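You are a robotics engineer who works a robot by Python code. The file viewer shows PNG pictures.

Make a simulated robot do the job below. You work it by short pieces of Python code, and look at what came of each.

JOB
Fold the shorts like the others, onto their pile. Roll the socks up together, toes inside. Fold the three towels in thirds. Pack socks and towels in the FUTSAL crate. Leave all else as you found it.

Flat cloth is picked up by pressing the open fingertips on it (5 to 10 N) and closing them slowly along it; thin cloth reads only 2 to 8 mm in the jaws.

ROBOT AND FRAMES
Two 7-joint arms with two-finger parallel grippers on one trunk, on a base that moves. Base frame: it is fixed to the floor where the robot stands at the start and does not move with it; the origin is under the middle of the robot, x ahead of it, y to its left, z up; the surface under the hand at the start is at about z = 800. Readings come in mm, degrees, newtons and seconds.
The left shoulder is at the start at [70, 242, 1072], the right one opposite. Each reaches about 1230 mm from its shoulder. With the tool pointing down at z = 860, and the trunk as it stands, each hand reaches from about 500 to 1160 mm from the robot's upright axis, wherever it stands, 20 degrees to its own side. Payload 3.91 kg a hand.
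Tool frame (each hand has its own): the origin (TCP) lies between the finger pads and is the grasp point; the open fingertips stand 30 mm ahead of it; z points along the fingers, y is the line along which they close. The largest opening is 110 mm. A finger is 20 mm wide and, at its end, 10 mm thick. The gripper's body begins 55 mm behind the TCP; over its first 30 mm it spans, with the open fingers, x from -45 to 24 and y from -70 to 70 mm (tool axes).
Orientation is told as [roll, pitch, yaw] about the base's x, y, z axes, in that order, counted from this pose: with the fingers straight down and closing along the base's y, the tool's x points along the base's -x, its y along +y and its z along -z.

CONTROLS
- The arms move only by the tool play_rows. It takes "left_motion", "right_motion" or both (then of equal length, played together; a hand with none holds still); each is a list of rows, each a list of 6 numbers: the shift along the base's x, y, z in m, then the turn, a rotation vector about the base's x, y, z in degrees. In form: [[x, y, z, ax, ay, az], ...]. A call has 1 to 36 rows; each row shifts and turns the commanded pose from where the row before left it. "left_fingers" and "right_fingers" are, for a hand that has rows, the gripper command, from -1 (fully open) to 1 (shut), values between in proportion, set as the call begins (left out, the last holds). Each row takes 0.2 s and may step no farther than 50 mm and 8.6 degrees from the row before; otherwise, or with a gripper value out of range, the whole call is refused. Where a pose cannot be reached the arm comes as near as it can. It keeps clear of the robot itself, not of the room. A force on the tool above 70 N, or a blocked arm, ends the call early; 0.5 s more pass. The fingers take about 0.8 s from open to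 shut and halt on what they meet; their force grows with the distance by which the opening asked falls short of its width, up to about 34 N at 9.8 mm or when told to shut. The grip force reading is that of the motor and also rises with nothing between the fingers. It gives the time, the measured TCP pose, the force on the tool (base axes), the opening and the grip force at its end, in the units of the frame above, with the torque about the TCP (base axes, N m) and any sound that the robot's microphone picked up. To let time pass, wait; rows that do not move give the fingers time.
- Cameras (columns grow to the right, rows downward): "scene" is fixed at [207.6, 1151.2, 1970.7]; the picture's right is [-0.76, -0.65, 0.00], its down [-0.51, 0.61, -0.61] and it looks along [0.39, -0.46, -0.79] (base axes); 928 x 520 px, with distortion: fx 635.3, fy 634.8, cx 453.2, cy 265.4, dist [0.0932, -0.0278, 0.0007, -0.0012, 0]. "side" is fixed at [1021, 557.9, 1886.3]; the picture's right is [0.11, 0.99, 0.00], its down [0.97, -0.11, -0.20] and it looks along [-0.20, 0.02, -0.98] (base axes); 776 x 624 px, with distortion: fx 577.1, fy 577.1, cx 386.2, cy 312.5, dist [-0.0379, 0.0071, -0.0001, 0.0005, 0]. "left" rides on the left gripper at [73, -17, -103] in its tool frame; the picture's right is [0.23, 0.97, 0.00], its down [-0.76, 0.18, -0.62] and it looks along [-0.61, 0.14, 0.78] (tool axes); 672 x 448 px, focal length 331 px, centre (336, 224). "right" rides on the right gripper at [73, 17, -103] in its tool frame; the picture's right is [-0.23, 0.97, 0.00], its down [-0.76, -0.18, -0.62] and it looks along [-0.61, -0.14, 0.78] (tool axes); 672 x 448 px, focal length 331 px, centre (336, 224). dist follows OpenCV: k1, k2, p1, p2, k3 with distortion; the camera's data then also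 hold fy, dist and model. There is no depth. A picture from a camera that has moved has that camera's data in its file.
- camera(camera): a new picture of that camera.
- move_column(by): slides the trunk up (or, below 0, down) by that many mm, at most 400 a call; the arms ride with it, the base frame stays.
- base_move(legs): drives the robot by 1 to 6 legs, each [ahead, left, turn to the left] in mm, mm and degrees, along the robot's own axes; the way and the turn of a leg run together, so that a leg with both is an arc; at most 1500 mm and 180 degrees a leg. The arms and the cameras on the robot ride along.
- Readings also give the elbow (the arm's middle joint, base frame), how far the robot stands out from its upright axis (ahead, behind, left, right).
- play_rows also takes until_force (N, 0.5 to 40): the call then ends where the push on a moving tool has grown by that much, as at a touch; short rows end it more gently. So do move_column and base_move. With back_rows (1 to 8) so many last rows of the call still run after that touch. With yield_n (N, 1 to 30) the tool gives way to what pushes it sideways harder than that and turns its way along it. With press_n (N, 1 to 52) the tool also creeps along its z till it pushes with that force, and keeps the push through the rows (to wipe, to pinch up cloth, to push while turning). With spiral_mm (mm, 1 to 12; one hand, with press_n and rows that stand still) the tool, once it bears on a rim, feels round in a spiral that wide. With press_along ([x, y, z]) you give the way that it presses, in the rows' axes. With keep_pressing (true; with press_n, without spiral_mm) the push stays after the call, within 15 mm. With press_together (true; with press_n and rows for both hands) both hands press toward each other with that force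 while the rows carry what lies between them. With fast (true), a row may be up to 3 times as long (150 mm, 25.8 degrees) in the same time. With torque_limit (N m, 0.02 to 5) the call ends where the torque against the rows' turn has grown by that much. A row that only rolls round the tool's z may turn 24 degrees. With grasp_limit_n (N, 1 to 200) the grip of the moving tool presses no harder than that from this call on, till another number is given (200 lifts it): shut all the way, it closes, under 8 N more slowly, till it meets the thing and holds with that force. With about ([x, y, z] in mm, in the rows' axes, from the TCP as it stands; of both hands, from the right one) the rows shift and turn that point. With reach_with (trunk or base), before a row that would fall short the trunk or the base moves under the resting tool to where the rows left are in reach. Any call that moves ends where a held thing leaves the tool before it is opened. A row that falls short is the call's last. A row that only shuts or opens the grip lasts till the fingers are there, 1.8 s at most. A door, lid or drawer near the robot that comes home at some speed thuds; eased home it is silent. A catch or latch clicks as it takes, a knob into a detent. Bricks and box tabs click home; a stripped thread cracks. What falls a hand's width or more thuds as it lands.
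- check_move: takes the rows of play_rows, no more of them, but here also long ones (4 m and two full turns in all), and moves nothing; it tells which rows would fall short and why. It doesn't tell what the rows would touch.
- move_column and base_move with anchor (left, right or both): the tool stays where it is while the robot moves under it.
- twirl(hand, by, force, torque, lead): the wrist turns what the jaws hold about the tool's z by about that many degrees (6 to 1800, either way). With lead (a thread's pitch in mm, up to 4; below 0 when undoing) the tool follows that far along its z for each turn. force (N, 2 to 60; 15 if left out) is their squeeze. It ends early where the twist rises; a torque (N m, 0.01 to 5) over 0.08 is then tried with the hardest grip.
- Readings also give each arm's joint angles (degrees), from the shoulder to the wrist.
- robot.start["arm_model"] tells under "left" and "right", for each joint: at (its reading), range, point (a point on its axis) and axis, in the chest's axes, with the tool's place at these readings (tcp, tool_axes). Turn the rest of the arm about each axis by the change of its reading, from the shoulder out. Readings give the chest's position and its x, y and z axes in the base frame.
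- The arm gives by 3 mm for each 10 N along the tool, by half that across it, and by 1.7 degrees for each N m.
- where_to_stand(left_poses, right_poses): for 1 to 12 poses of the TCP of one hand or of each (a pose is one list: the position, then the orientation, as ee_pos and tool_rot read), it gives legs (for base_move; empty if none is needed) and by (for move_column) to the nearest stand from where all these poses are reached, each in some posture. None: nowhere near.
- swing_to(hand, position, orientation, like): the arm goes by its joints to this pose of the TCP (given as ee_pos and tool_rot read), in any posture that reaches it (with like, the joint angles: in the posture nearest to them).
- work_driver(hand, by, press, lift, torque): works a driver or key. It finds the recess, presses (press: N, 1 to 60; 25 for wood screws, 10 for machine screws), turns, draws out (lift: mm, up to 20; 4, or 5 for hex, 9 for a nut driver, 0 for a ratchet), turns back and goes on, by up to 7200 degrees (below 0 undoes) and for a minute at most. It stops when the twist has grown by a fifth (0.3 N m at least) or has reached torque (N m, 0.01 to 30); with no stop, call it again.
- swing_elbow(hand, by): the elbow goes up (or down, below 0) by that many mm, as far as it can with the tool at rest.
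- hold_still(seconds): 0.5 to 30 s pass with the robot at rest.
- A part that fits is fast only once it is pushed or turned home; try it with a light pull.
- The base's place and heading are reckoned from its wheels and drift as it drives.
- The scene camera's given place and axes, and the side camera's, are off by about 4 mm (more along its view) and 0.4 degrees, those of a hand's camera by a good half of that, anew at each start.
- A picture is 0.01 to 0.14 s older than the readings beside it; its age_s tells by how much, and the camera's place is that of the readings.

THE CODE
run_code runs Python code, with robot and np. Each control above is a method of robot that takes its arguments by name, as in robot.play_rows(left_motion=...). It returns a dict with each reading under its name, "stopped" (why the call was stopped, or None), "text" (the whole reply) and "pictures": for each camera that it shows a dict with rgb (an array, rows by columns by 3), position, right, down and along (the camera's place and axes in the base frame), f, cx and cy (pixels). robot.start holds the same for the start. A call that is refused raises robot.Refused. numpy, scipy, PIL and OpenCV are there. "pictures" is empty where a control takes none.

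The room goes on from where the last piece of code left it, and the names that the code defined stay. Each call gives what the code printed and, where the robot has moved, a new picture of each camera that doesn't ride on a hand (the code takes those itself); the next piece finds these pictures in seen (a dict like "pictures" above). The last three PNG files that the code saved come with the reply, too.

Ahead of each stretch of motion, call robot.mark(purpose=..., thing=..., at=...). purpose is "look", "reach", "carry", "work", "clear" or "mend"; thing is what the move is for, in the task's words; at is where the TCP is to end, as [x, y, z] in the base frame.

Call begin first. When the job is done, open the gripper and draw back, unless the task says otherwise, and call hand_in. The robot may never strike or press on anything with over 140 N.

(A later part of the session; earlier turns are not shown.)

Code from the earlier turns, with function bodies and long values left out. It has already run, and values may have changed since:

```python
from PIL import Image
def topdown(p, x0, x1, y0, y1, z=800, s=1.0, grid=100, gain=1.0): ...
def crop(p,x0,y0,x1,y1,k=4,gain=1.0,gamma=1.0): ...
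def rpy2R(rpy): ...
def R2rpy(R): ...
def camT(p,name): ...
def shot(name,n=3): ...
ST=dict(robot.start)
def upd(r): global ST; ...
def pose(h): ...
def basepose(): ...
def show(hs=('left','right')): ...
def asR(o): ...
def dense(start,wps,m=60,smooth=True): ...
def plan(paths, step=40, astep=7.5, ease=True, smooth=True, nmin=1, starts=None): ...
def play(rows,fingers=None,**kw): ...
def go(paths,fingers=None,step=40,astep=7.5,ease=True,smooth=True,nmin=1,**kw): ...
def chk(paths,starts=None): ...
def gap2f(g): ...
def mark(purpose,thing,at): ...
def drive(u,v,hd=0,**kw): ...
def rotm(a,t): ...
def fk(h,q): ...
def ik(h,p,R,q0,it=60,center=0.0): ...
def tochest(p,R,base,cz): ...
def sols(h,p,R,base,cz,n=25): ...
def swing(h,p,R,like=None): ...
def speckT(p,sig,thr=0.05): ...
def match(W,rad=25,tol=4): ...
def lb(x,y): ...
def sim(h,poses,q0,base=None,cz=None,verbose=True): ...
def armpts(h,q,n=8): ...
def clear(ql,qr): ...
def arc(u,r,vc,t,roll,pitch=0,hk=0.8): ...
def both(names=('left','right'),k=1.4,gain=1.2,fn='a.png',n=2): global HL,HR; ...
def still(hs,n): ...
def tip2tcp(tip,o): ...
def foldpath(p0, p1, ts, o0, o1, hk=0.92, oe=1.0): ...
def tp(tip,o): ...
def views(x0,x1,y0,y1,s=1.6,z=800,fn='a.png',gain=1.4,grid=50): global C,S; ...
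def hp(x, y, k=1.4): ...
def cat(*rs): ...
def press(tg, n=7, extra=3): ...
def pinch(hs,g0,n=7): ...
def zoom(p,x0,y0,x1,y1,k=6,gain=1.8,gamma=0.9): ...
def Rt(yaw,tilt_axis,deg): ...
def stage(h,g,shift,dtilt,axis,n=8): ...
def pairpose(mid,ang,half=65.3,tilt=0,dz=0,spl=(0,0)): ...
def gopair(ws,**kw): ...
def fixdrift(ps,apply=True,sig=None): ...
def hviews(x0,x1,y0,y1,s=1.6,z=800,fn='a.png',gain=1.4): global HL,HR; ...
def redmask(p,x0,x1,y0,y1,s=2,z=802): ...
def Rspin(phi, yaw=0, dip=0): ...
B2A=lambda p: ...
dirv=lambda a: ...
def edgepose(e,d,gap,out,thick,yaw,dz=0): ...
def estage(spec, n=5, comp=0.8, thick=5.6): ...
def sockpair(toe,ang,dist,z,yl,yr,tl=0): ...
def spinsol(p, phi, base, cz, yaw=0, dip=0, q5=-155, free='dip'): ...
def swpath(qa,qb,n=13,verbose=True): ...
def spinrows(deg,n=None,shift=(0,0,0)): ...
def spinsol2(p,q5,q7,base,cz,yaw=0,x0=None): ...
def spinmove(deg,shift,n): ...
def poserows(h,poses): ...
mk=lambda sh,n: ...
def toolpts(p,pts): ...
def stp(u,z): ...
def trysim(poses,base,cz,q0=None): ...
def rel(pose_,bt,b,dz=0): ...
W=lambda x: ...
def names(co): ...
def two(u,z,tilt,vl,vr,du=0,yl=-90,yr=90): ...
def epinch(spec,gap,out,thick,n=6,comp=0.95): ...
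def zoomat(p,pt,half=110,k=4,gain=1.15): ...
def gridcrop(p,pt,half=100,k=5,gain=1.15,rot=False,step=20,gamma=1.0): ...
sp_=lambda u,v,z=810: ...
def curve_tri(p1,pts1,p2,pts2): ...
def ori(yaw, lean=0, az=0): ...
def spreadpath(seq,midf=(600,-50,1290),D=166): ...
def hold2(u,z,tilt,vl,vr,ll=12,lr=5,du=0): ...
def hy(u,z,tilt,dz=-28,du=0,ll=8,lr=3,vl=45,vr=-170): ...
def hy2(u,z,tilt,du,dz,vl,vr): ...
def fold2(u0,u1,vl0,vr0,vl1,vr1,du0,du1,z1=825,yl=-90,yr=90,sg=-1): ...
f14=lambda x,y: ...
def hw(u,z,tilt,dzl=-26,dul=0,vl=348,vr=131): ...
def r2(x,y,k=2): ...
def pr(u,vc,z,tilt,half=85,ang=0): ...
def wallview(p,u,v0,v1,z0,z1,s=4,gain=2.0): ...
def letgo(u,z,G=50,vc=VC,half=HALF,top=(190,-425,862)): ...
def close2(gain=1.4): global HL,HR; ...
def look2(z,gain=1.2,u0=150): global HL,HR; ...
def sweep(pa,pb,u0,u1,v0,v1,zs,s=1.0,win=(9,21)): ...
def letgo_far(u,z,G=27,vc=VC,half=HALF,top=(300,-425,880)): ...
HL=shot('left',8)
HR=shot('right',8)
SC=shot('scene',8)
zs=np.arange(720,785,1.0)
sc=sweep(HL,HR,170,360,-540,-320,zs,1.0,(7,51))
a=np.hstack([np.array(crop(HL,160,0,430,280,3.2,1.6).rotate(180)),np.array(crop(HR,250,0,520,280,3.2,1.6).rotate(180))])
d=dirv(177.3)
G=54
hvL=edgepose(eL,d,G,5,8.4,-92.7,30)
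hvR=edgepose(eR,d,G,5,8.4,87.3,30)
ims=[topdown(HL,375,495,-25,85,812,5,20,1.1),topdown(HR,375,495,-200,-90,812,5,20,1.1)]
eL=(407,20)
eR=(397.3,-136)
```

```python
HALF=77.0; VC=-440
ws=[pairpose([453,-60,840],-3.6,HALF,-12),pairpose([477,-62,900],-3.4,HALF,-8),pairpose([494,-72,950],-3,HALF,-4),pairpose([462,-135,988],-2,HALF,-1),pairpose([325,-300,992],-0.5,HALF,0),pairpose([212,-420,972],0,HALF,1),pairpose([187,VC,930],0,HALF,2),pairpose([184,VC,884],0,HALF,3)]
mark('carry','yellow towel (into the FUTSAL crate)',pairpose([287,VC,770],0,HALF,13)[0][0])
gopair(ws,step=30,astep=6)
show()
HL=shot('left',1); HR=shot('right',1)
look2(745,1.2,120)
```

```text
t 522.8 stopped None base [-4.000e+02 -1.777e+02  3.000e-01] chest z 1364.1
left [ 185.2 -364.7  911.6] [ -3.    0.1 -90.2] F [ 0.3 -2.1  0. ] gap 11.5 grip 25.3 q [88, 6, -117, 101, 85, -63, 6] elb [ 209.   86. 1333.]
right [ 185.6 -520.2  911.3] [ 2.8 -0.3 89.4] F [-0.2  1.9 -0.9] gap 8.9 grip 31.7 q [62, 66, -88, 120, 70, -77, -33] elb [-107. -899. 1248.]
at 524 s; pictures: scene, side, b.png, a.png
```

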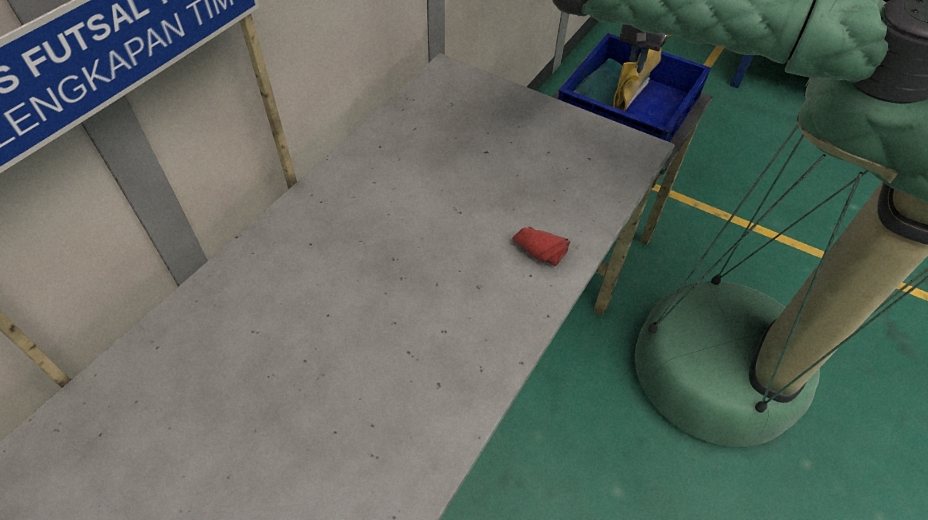

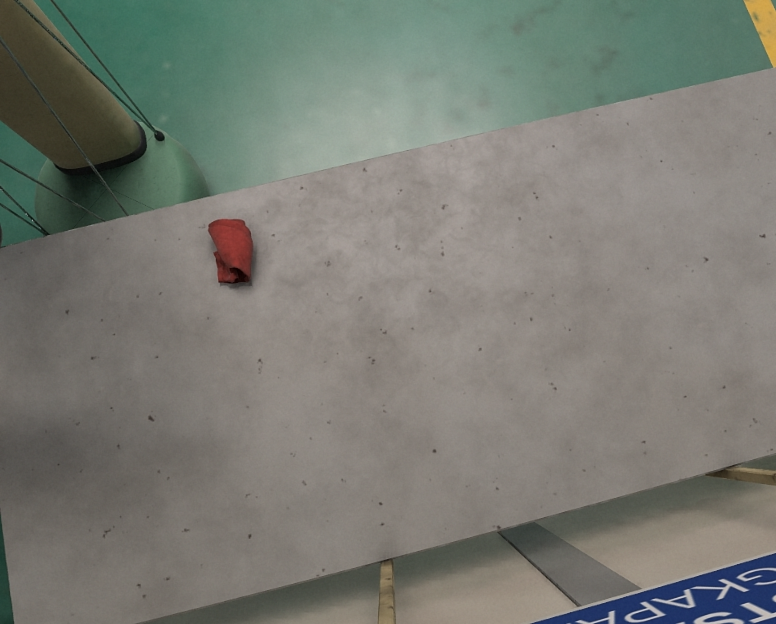

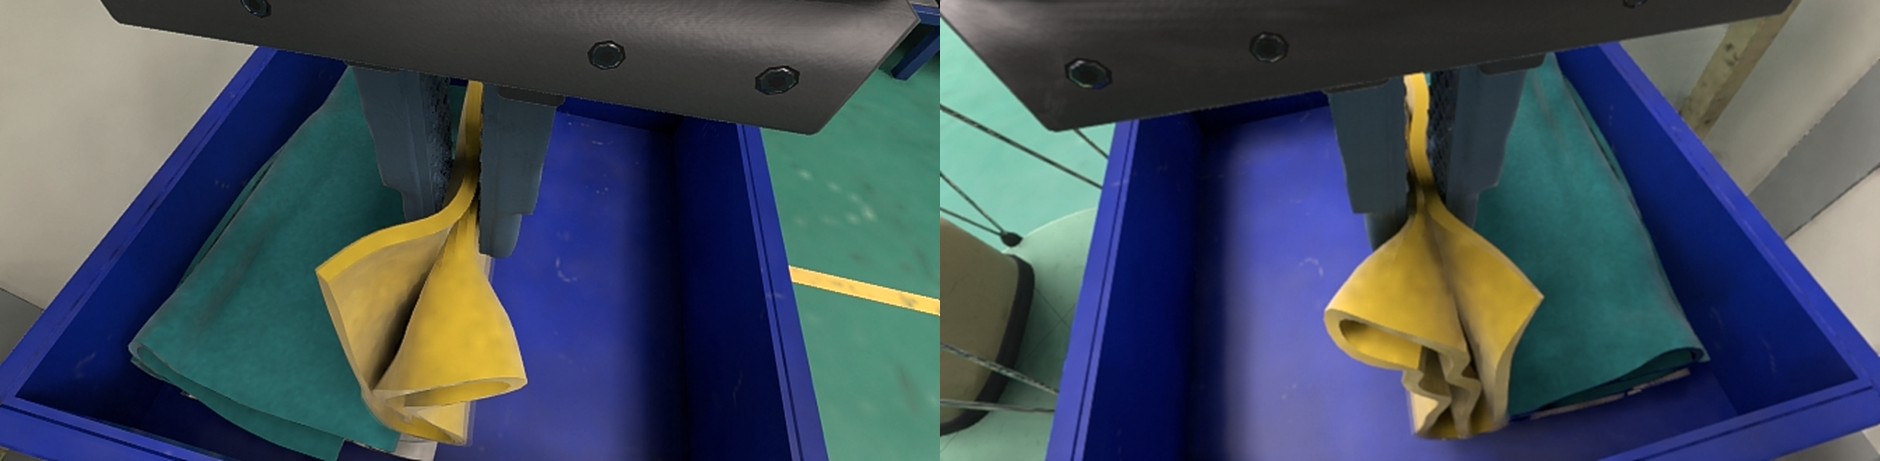

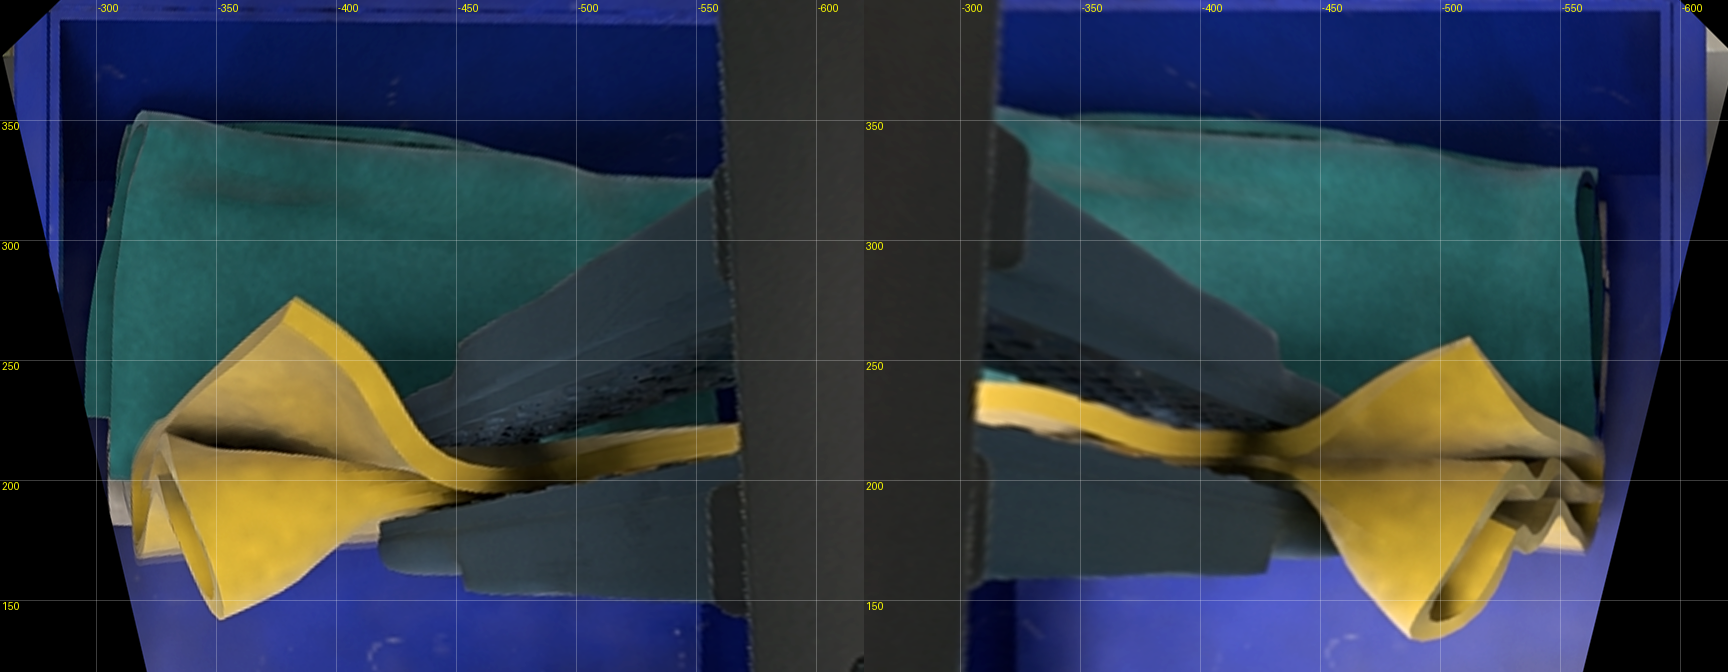

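```python
HALF=76.6
ws=[pairpose([184,VC,858],0,HALF,4),pairpose([204,VC,845],0,HALF,7),pairpose([233,VC,824],0,HALF,11),pairpose([260,VC,798],0,HALF,15),pairpose([283,VC,770],0,HALF,18)]
gopair(ws,step=18,astep=5)
show()
look2(755,1.2,120)
```

```text
t 527.9 stopped None base [-4.000e+02 -1.777e+02  3.000e-01] chest z 1363.8
left [ 292.2 -361.1  799.1] [-17.8   0.  -90.2] F [ 0.5 -0.2  0. ] gap 11.1 grip 25.4 q [76, 3, -114, 73, 101, -68, -23] elb [ 191.   59. 1222.]
right [ 292.1 -514.   799.3] [18.2  0.2 90.3] F [ 0.3 -0.1 -1.1] gap 8.9 grip 31.9 q [61, 51, -90, 92, 82, -82, -48] elb [  -5. -814. 1184.]
at 528 s; pictures: scene, side, b.png, a.png
```

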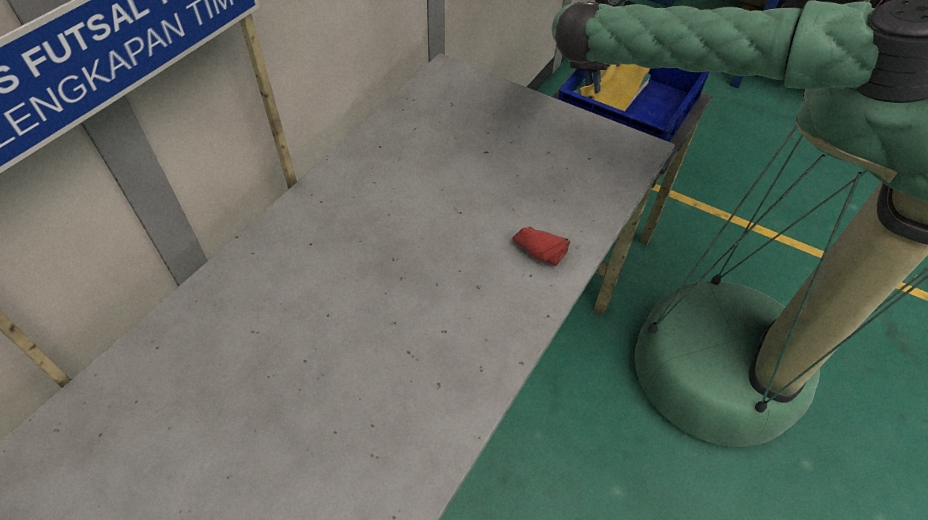

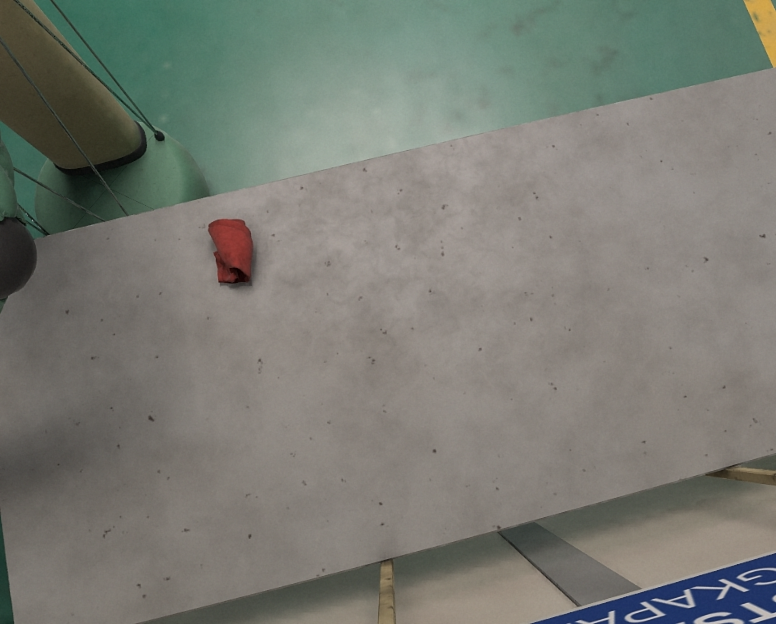

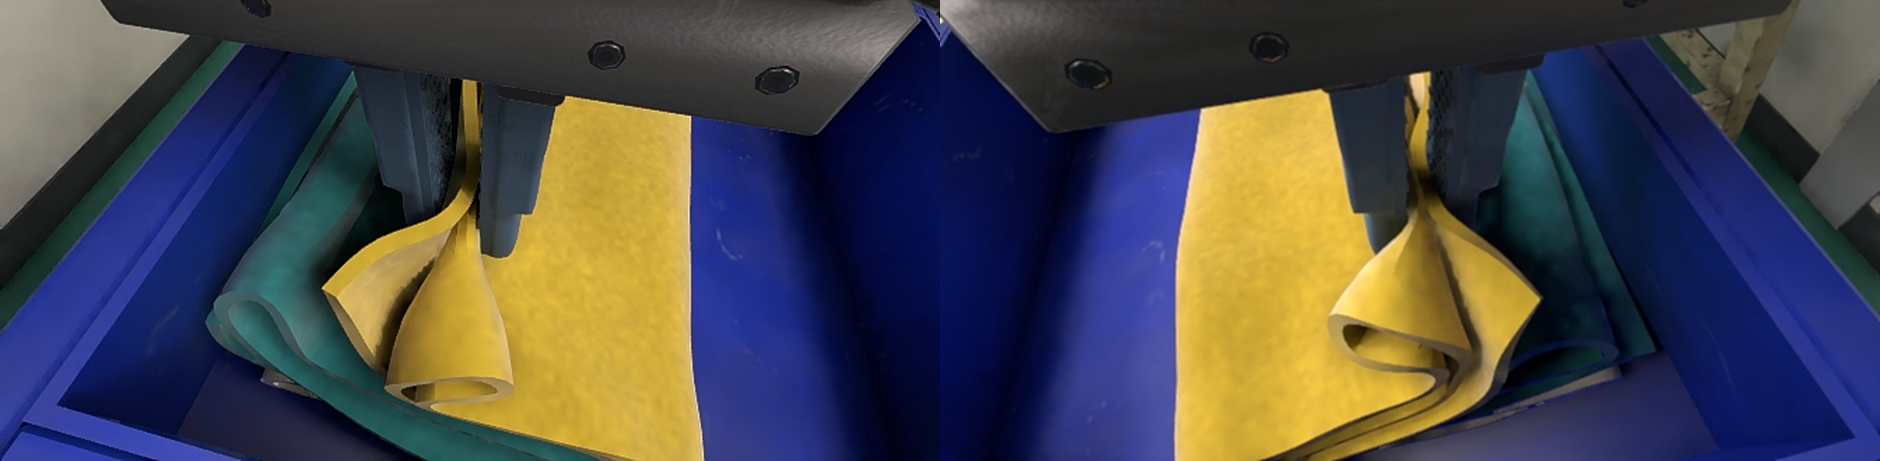

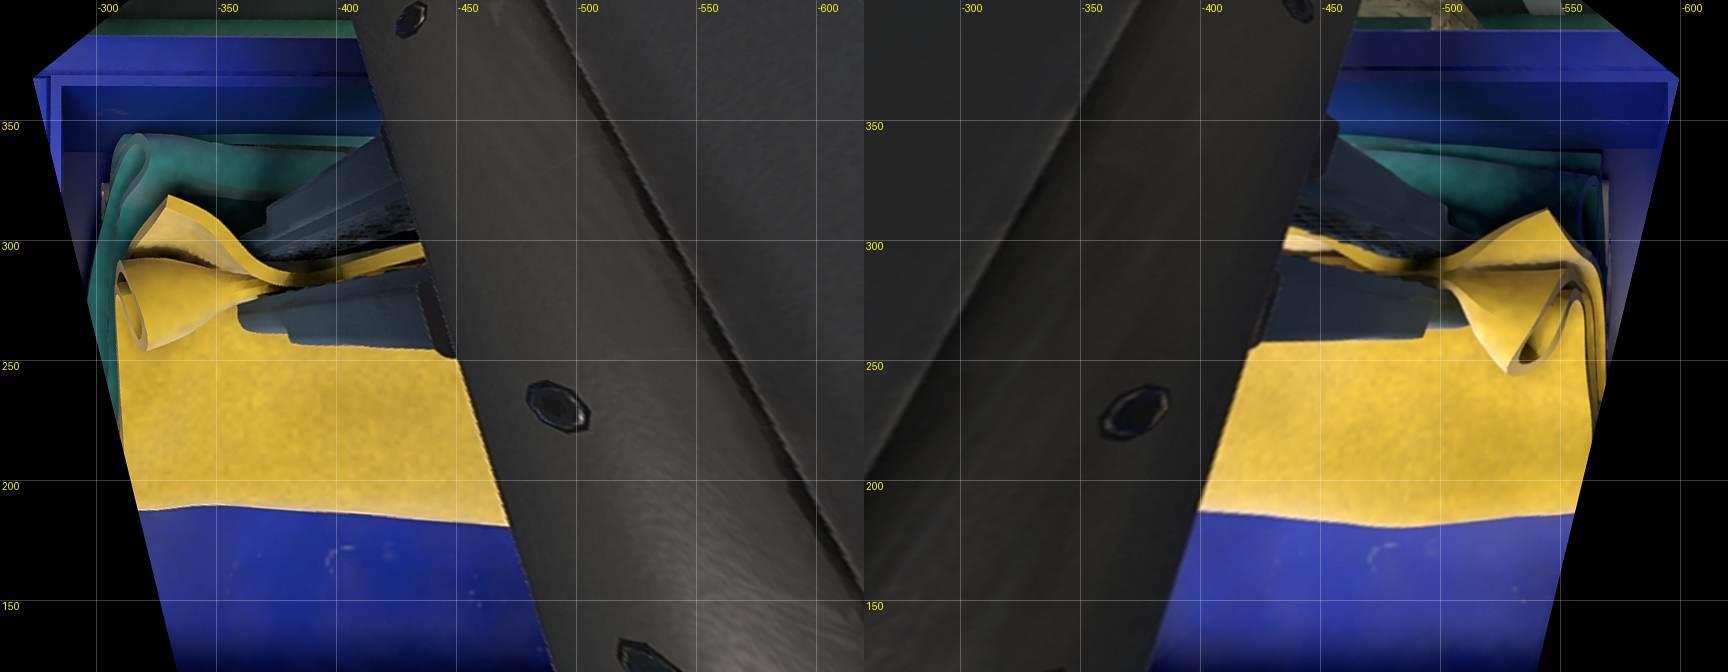

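```python
P=[(283,770,18),(284,771,18),(287,773,17),(294,779,14),(301,789,10),(306,806,6),(304,838,2)]
ws=[pairpose([u,VC,z],0,HALF,t) for u,z,t in P]+[pairpose([292,VC+8,875],0,HALF,0)]
mark('clear','yellow towel',ws[-1][0][0])
rows={'left':poserows('left',[w[0] for w in ws]),'right':poserows('right',[w[1] for w in ws])}
play(rows,{'left':gap2f(36),'right':gap2f(36)})
show()
look2(758,1.2,120)
SC=shot('scene',8)
gridcrop(SC,(250,-440,770),50,10,1.2,False,gamma=0.9).save('c.png')
```

```text
t 530.7 stopped None base [-4.000e+02 -1.777e+02  3.000e-01] chest z 1364.6
left [ 290.8 -355.6  905.6] [ -0.3   0.  -89.7] F [ 0.2 -0.2  0.4] gap 36.3 grip 0.1 q [88, 6, -117, 90, 88, -63, -4] elb [ 208.   88. 1332.]
right [ 290.5 -509.3  905.6] [ 0.2  0.1 90. ] F [-0.1  0.3 -0.9] gap 35.9 grip 0.1 q [64, 59, -87, 108, 71, -77, -38] elb [ -47. -861. 1232.]
at 531 s; pictures: scene, side, b.png, a.png, c.png
```

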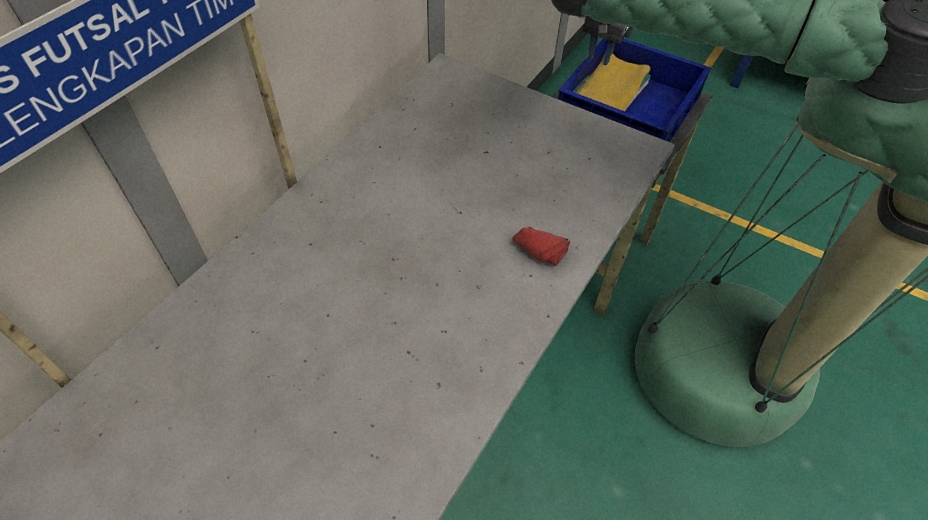

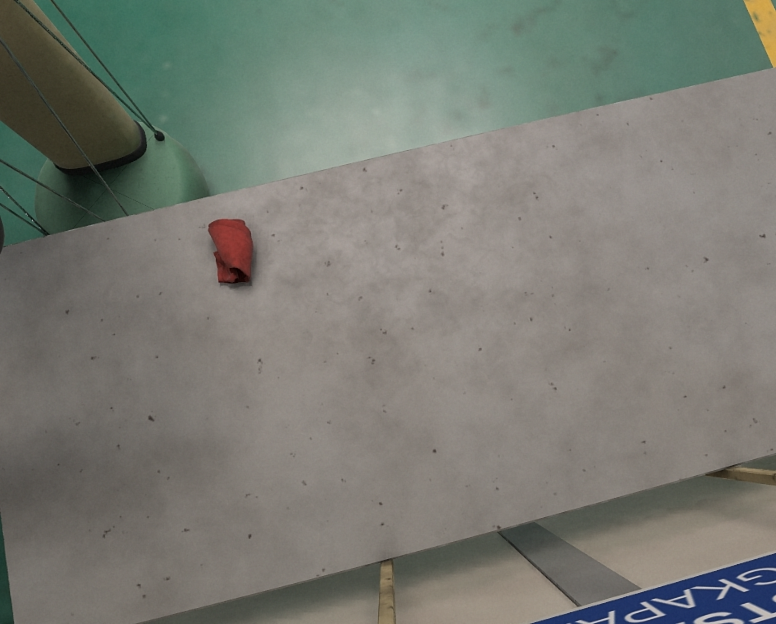

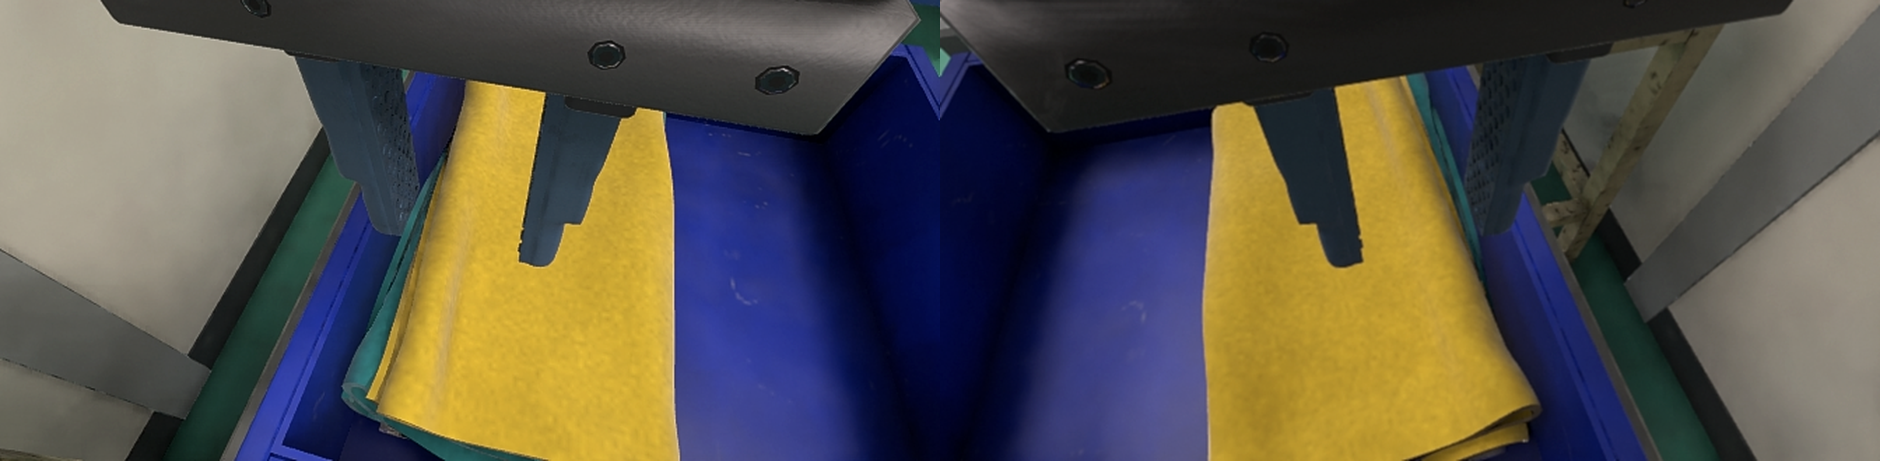

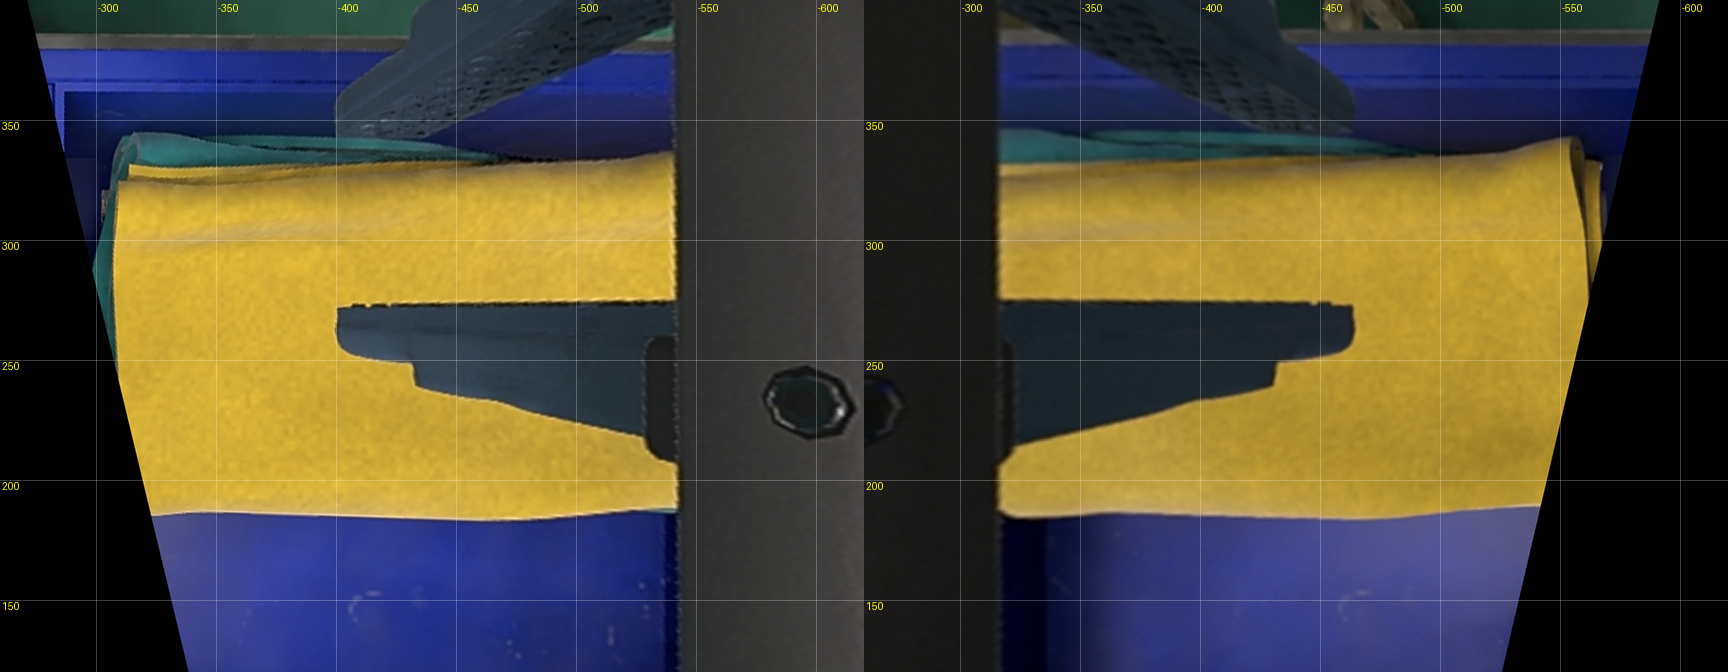

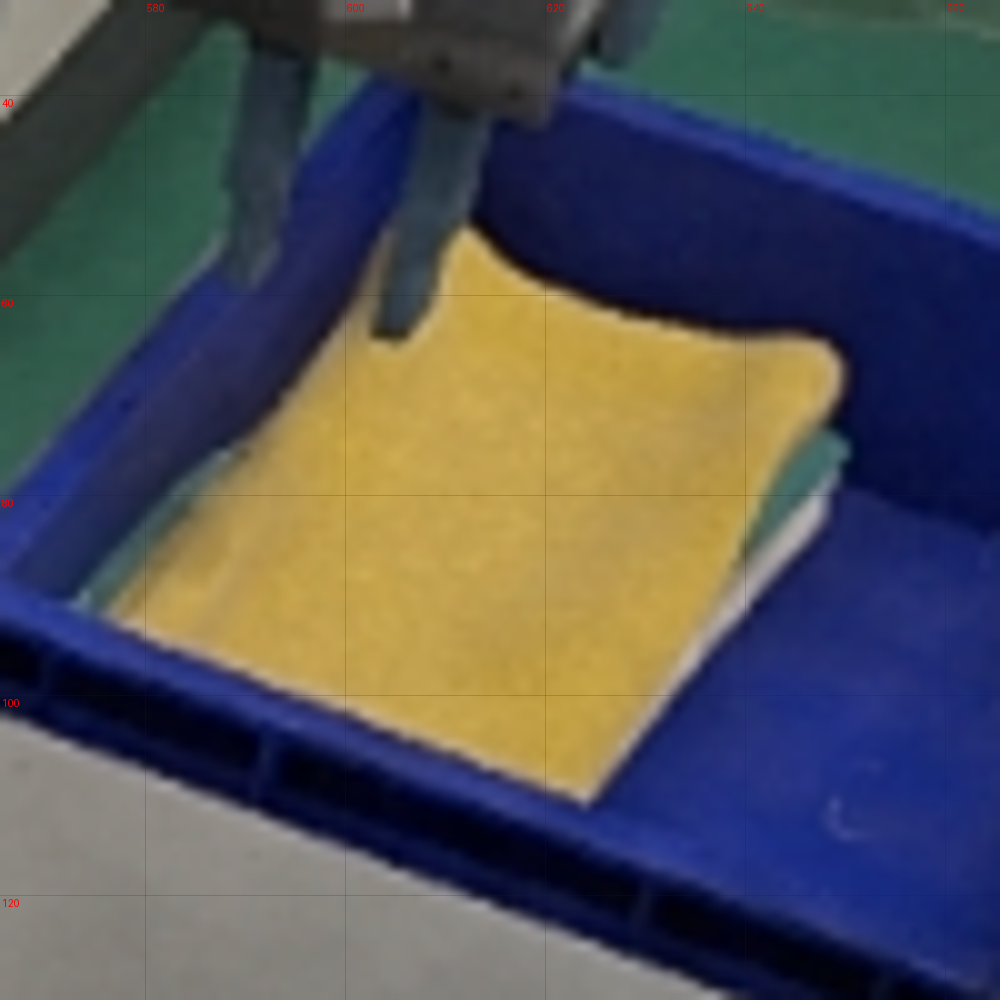

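```python
S=shot('side',8)
a=np.array(topdown(S,30,230,200,360,815,5,20,1.5))
b=np.array(gridcrop(SC,(130,285,820),40,12,1.5,False).resize((1000,1000)))
Image.fromarray(np.hstack([a,b])).save('a.png')
qL=np.array(ST['left_joint angles']); qR=np.array(ST['right_joint angles'])
PL=[tp([270,-200,900],ori(-70)),tp([200,100,900],ori(-25)),tp([140,285,870],ori(0)),tp([140,285,802],ori(0)),tp([140,200,930],ori(0)),tp([130,-100,930],ori(0)),tp([122,-390,900],ori(0)),tp([122,-380,708],ori(0))]
sim('left',PL,qL)
PR=[tp([220,-570,930],ori(70,-10,0)),tp([100,-640,915],ori(40,-25,0)),tp([0,-650,880],ori(20,-40,20))]
sim('right',PR,qR);
```

```text
l [ 270 -200  930] q [  81   25 -107  104   77  -72   13] err 0.1 0.0 margin 40 j 4 elb [ 562.  433. 1283.]
l [200 100 930] q [  72   59 -100  121   70  -74   40] err 0.0 0.0 margin 23 j 4 elb [ 355.  685. 1272.]
l [140 285 900] q [ 60  78 -92 120  69 -67  46] err 0.0 0.0 margin 24 j 4 elb [ 190.  761. 1296.]
l [140 285 832] q [ 51  75 -87 116  64 -64  46] err 0.0 0.0 margin 28 j 4 elb [ 202.  751. 1259.]
l [140 200 960] q [ 56  74 -81 127  69 -78  55] err 0.0 0.0 margin 17 j 4 elb [ 223.  747. 1270.]
l [ 130 -100  960] q [ 63  41 -89 127  64 -89  86] err 0.0 0.0 margin 17 j 4 elb [ 451.  565. 1177.]
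l [ 122 -390  930] q [ 67   8 -96 106  66 -87 100] err 0.0 0.0 margin 28 j 6 elb [ 561.  276. 1157.]
l [ 122 -380  738] q [  54    8 -100   93   53  -79   92] err 0.0 0.0 margin 31 j 2 elb [ 497.  276. 1044.]
r [ 215 -570  960] q [ 59  73 -82 122  63 -71 -17] err 0.0 0.0 margin 22 j 4 elb [ 231. -753. 1269.]
r [  87 -640  942] q [ 44  91 -81 135  37 -50  25] err 0.0 0.0 margin 9 j 4 elb [  83. -788. 1349.]
r [ -18 -657  903] q [  42  101 -100  136  -14  -23   85] err 0.0 0.0 margin 8 j 4 elb [  14. -785. 1407.]
at 531 s; pictures: a.png
```

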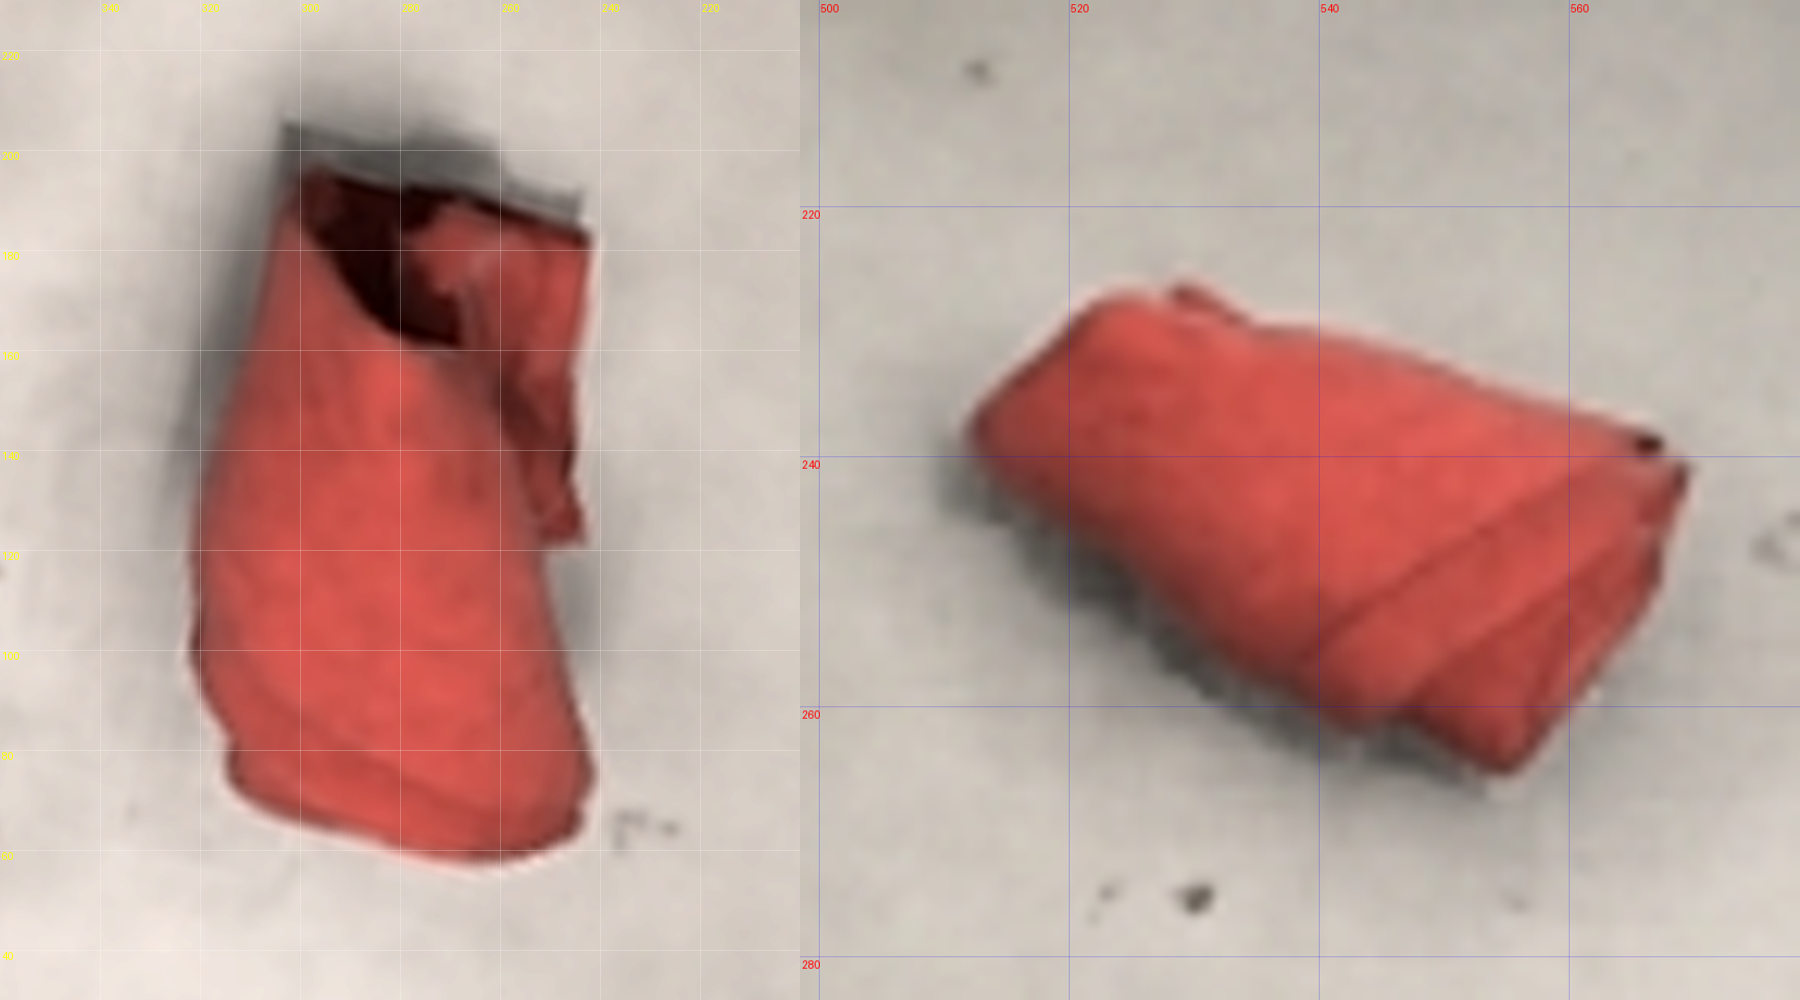

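```python
PL=[tp([272,-215,905],ori(-72)),tp([205,70,908],ori(-30)),tp([155,245,895],ori(-5)),tp([140,282,866],ori(0))]
PR=[tp([275,-545,925],ori(88)),tp([235,-620,965],ori(84)),tp([205,-670,982],ori(81)),tp([195,-685,985],ori(80))]
mark('reach','sock roll',[140,282,832])
go({'left':PL,'right':PR},fingers={'left':gap2f(98),'right':-1},step=42,astep=7.5)
show()
HL=shot('left',4); HR=shot('right',4)
Image.fromarray(np.hstack([np.array(crop(HL,0,0,672,360,1.4,1.3).rotate(180)),np.array(crop(HR,0,0,672,360,1.4,1.2).rotate(180))])).save('b.png')
topdown(HL,50,230,200,360,815,5,20,1.4).save('a.png')
```

```text
t 535.3 stopped None base [-4.001e+02 -1.777e+02  3.000e-01] chest z 1365.9
left [140.8 281.2 895.2] [ 0.3 -0.2 -0.2] F [ 0.2 -0.2  0.4] gap 98.0 grip 0.0 q [87, 76, -121, 120, 70, -61, 49] elb [-176.  584. 1339.]
right [ 196.3 -685.3 1014.1] [-0.1 -0.3 80. ] F [-0.4  0.1 -0.3] gap 109.9 grip 0.0 q [67, 82, -84, 117, 79, -77, -43] elb [-221. -949. 1326.]
at 535 s; pictures: scene, side, b.png, a.png
```

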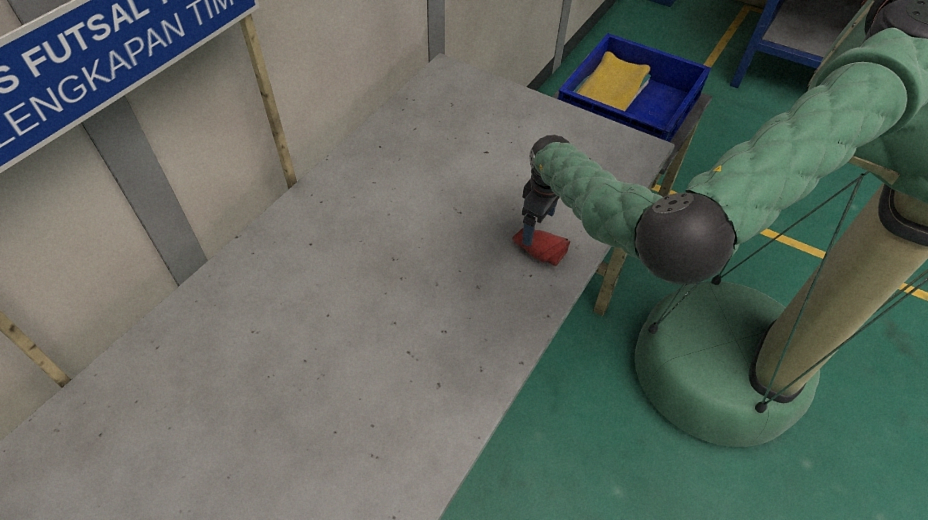

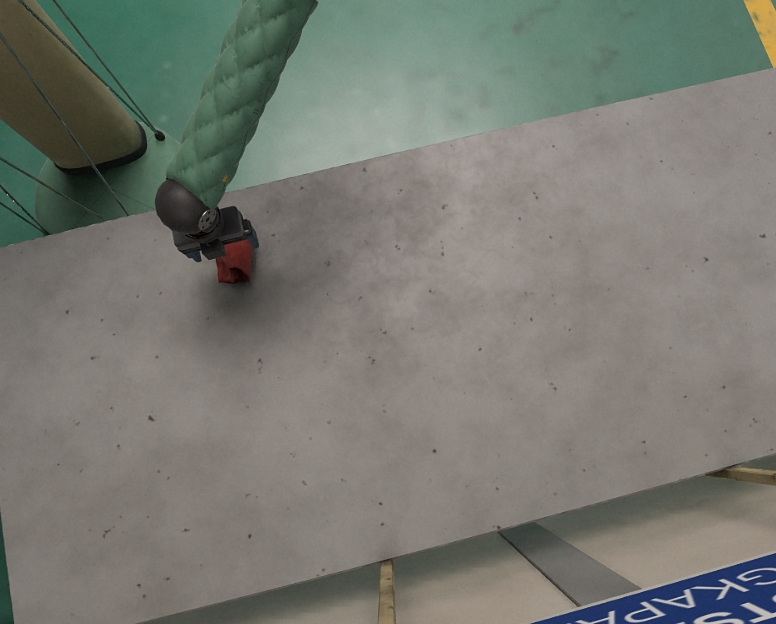

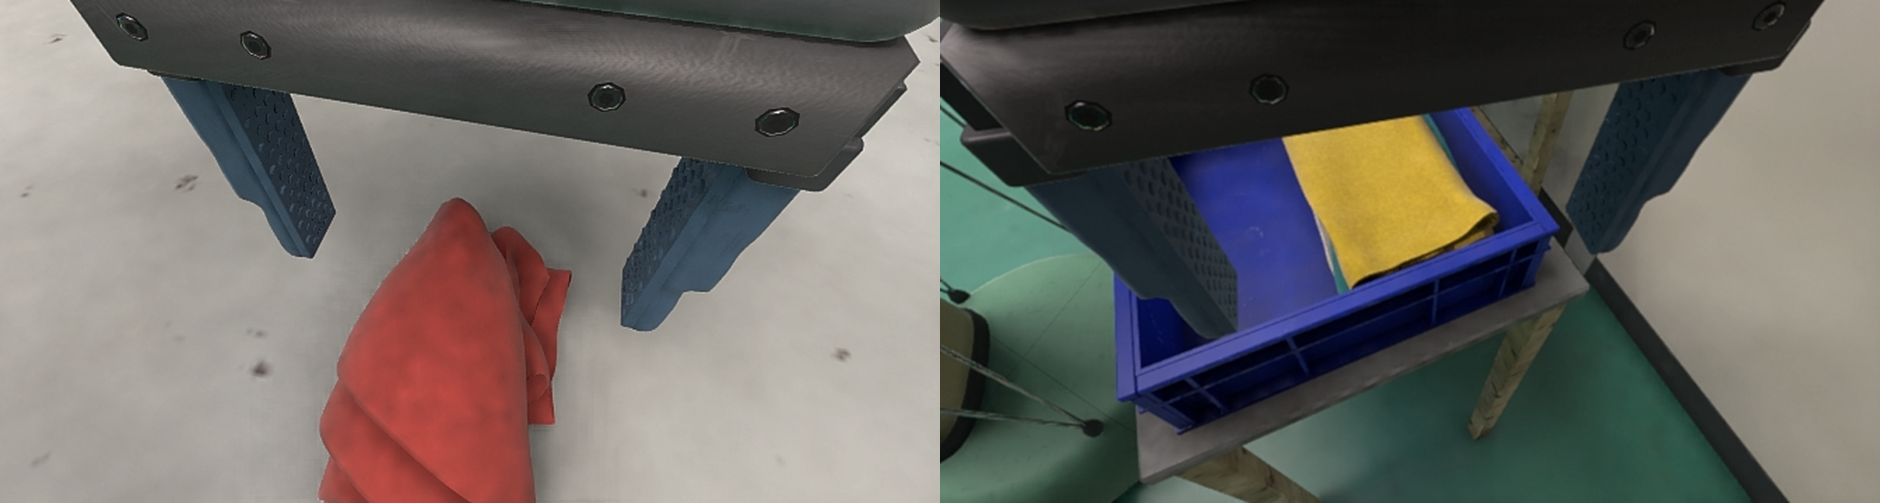

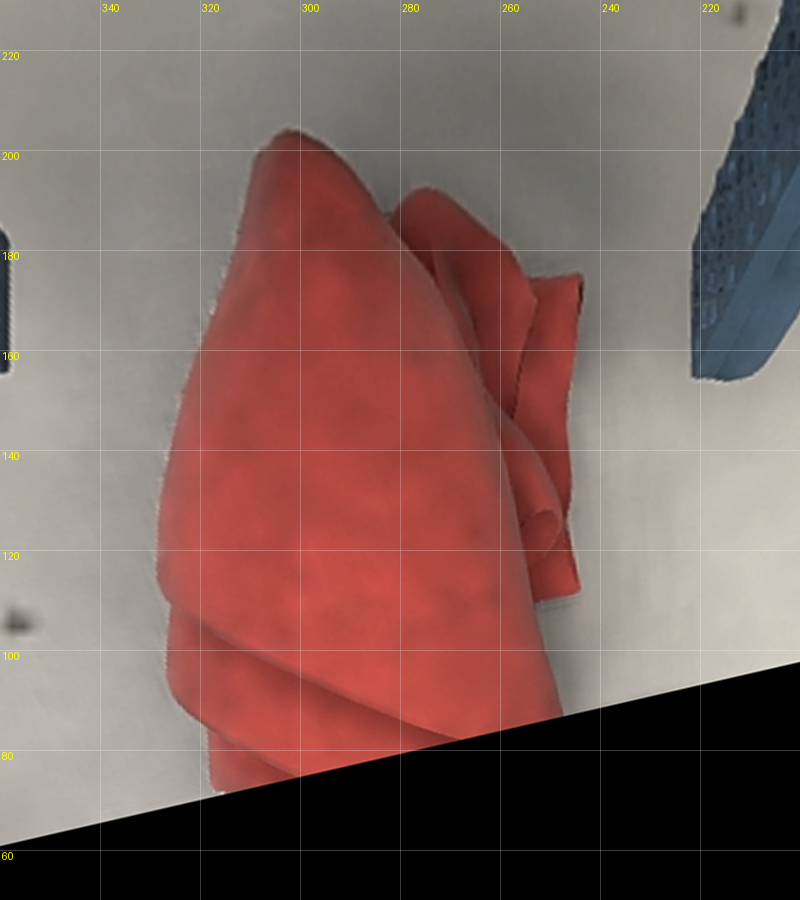

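```python
go({'left':[tp([135,284,825],ori(0)),tp([134,284.5,800.8],ori(0))]},step=22)
show(['left'])
play(still(['left'],6),{'left':gap2f(30)},grasp_limit_n=3)
show(['left'])
HL=shot('left',4)
crop(HL,120,0,560,300,2.6,1.4).rotate(180).save('b.png')
S=shot('side',6); SC=shot('scene',6)
a=np.array(gridcrop(S,(150,285,825),40,10,1.6,True))
b=np.array(gridcrop(SC,(130,285,830),40,10,1.6,False))
Image.fromarray(np.hstack([a,b])).save('a.png')
```

```text
t 536.5 stopped None base [-4.000e+02 -1.777e+02  3.000e-01] chest z 1359.8
left [134.  285.  831.2] [ 0.   0.3 -0.2] F [0.2 0.3 0.7] gap 98.0 grip 0.0 q [82, 74, -122, 117, 67, -56, 50] elb [-157.  577. 1315.]
STOPPED: stopped in row 2 (left hand): the held thing left the tool; the commanded pose is now the measured one
t 541.8 stopped stopped in row 2 (left hand): the held thing left the tool; the commanded pose is now the measured one base [-4.000e+02 -1.777e+02  3.000e-01] chest z 1360.1
left [134.2 284.5 831.6] [ 0.1  0.3 -0.2] F [-0.  -0.1  1.4] gap 29.2 grip 2.2 q [82, 74, -123, 117, 67, -56, 50] elb [-155.  576. 1317.]
at 543 s; pictures: scene, side, b.png, a.png
```

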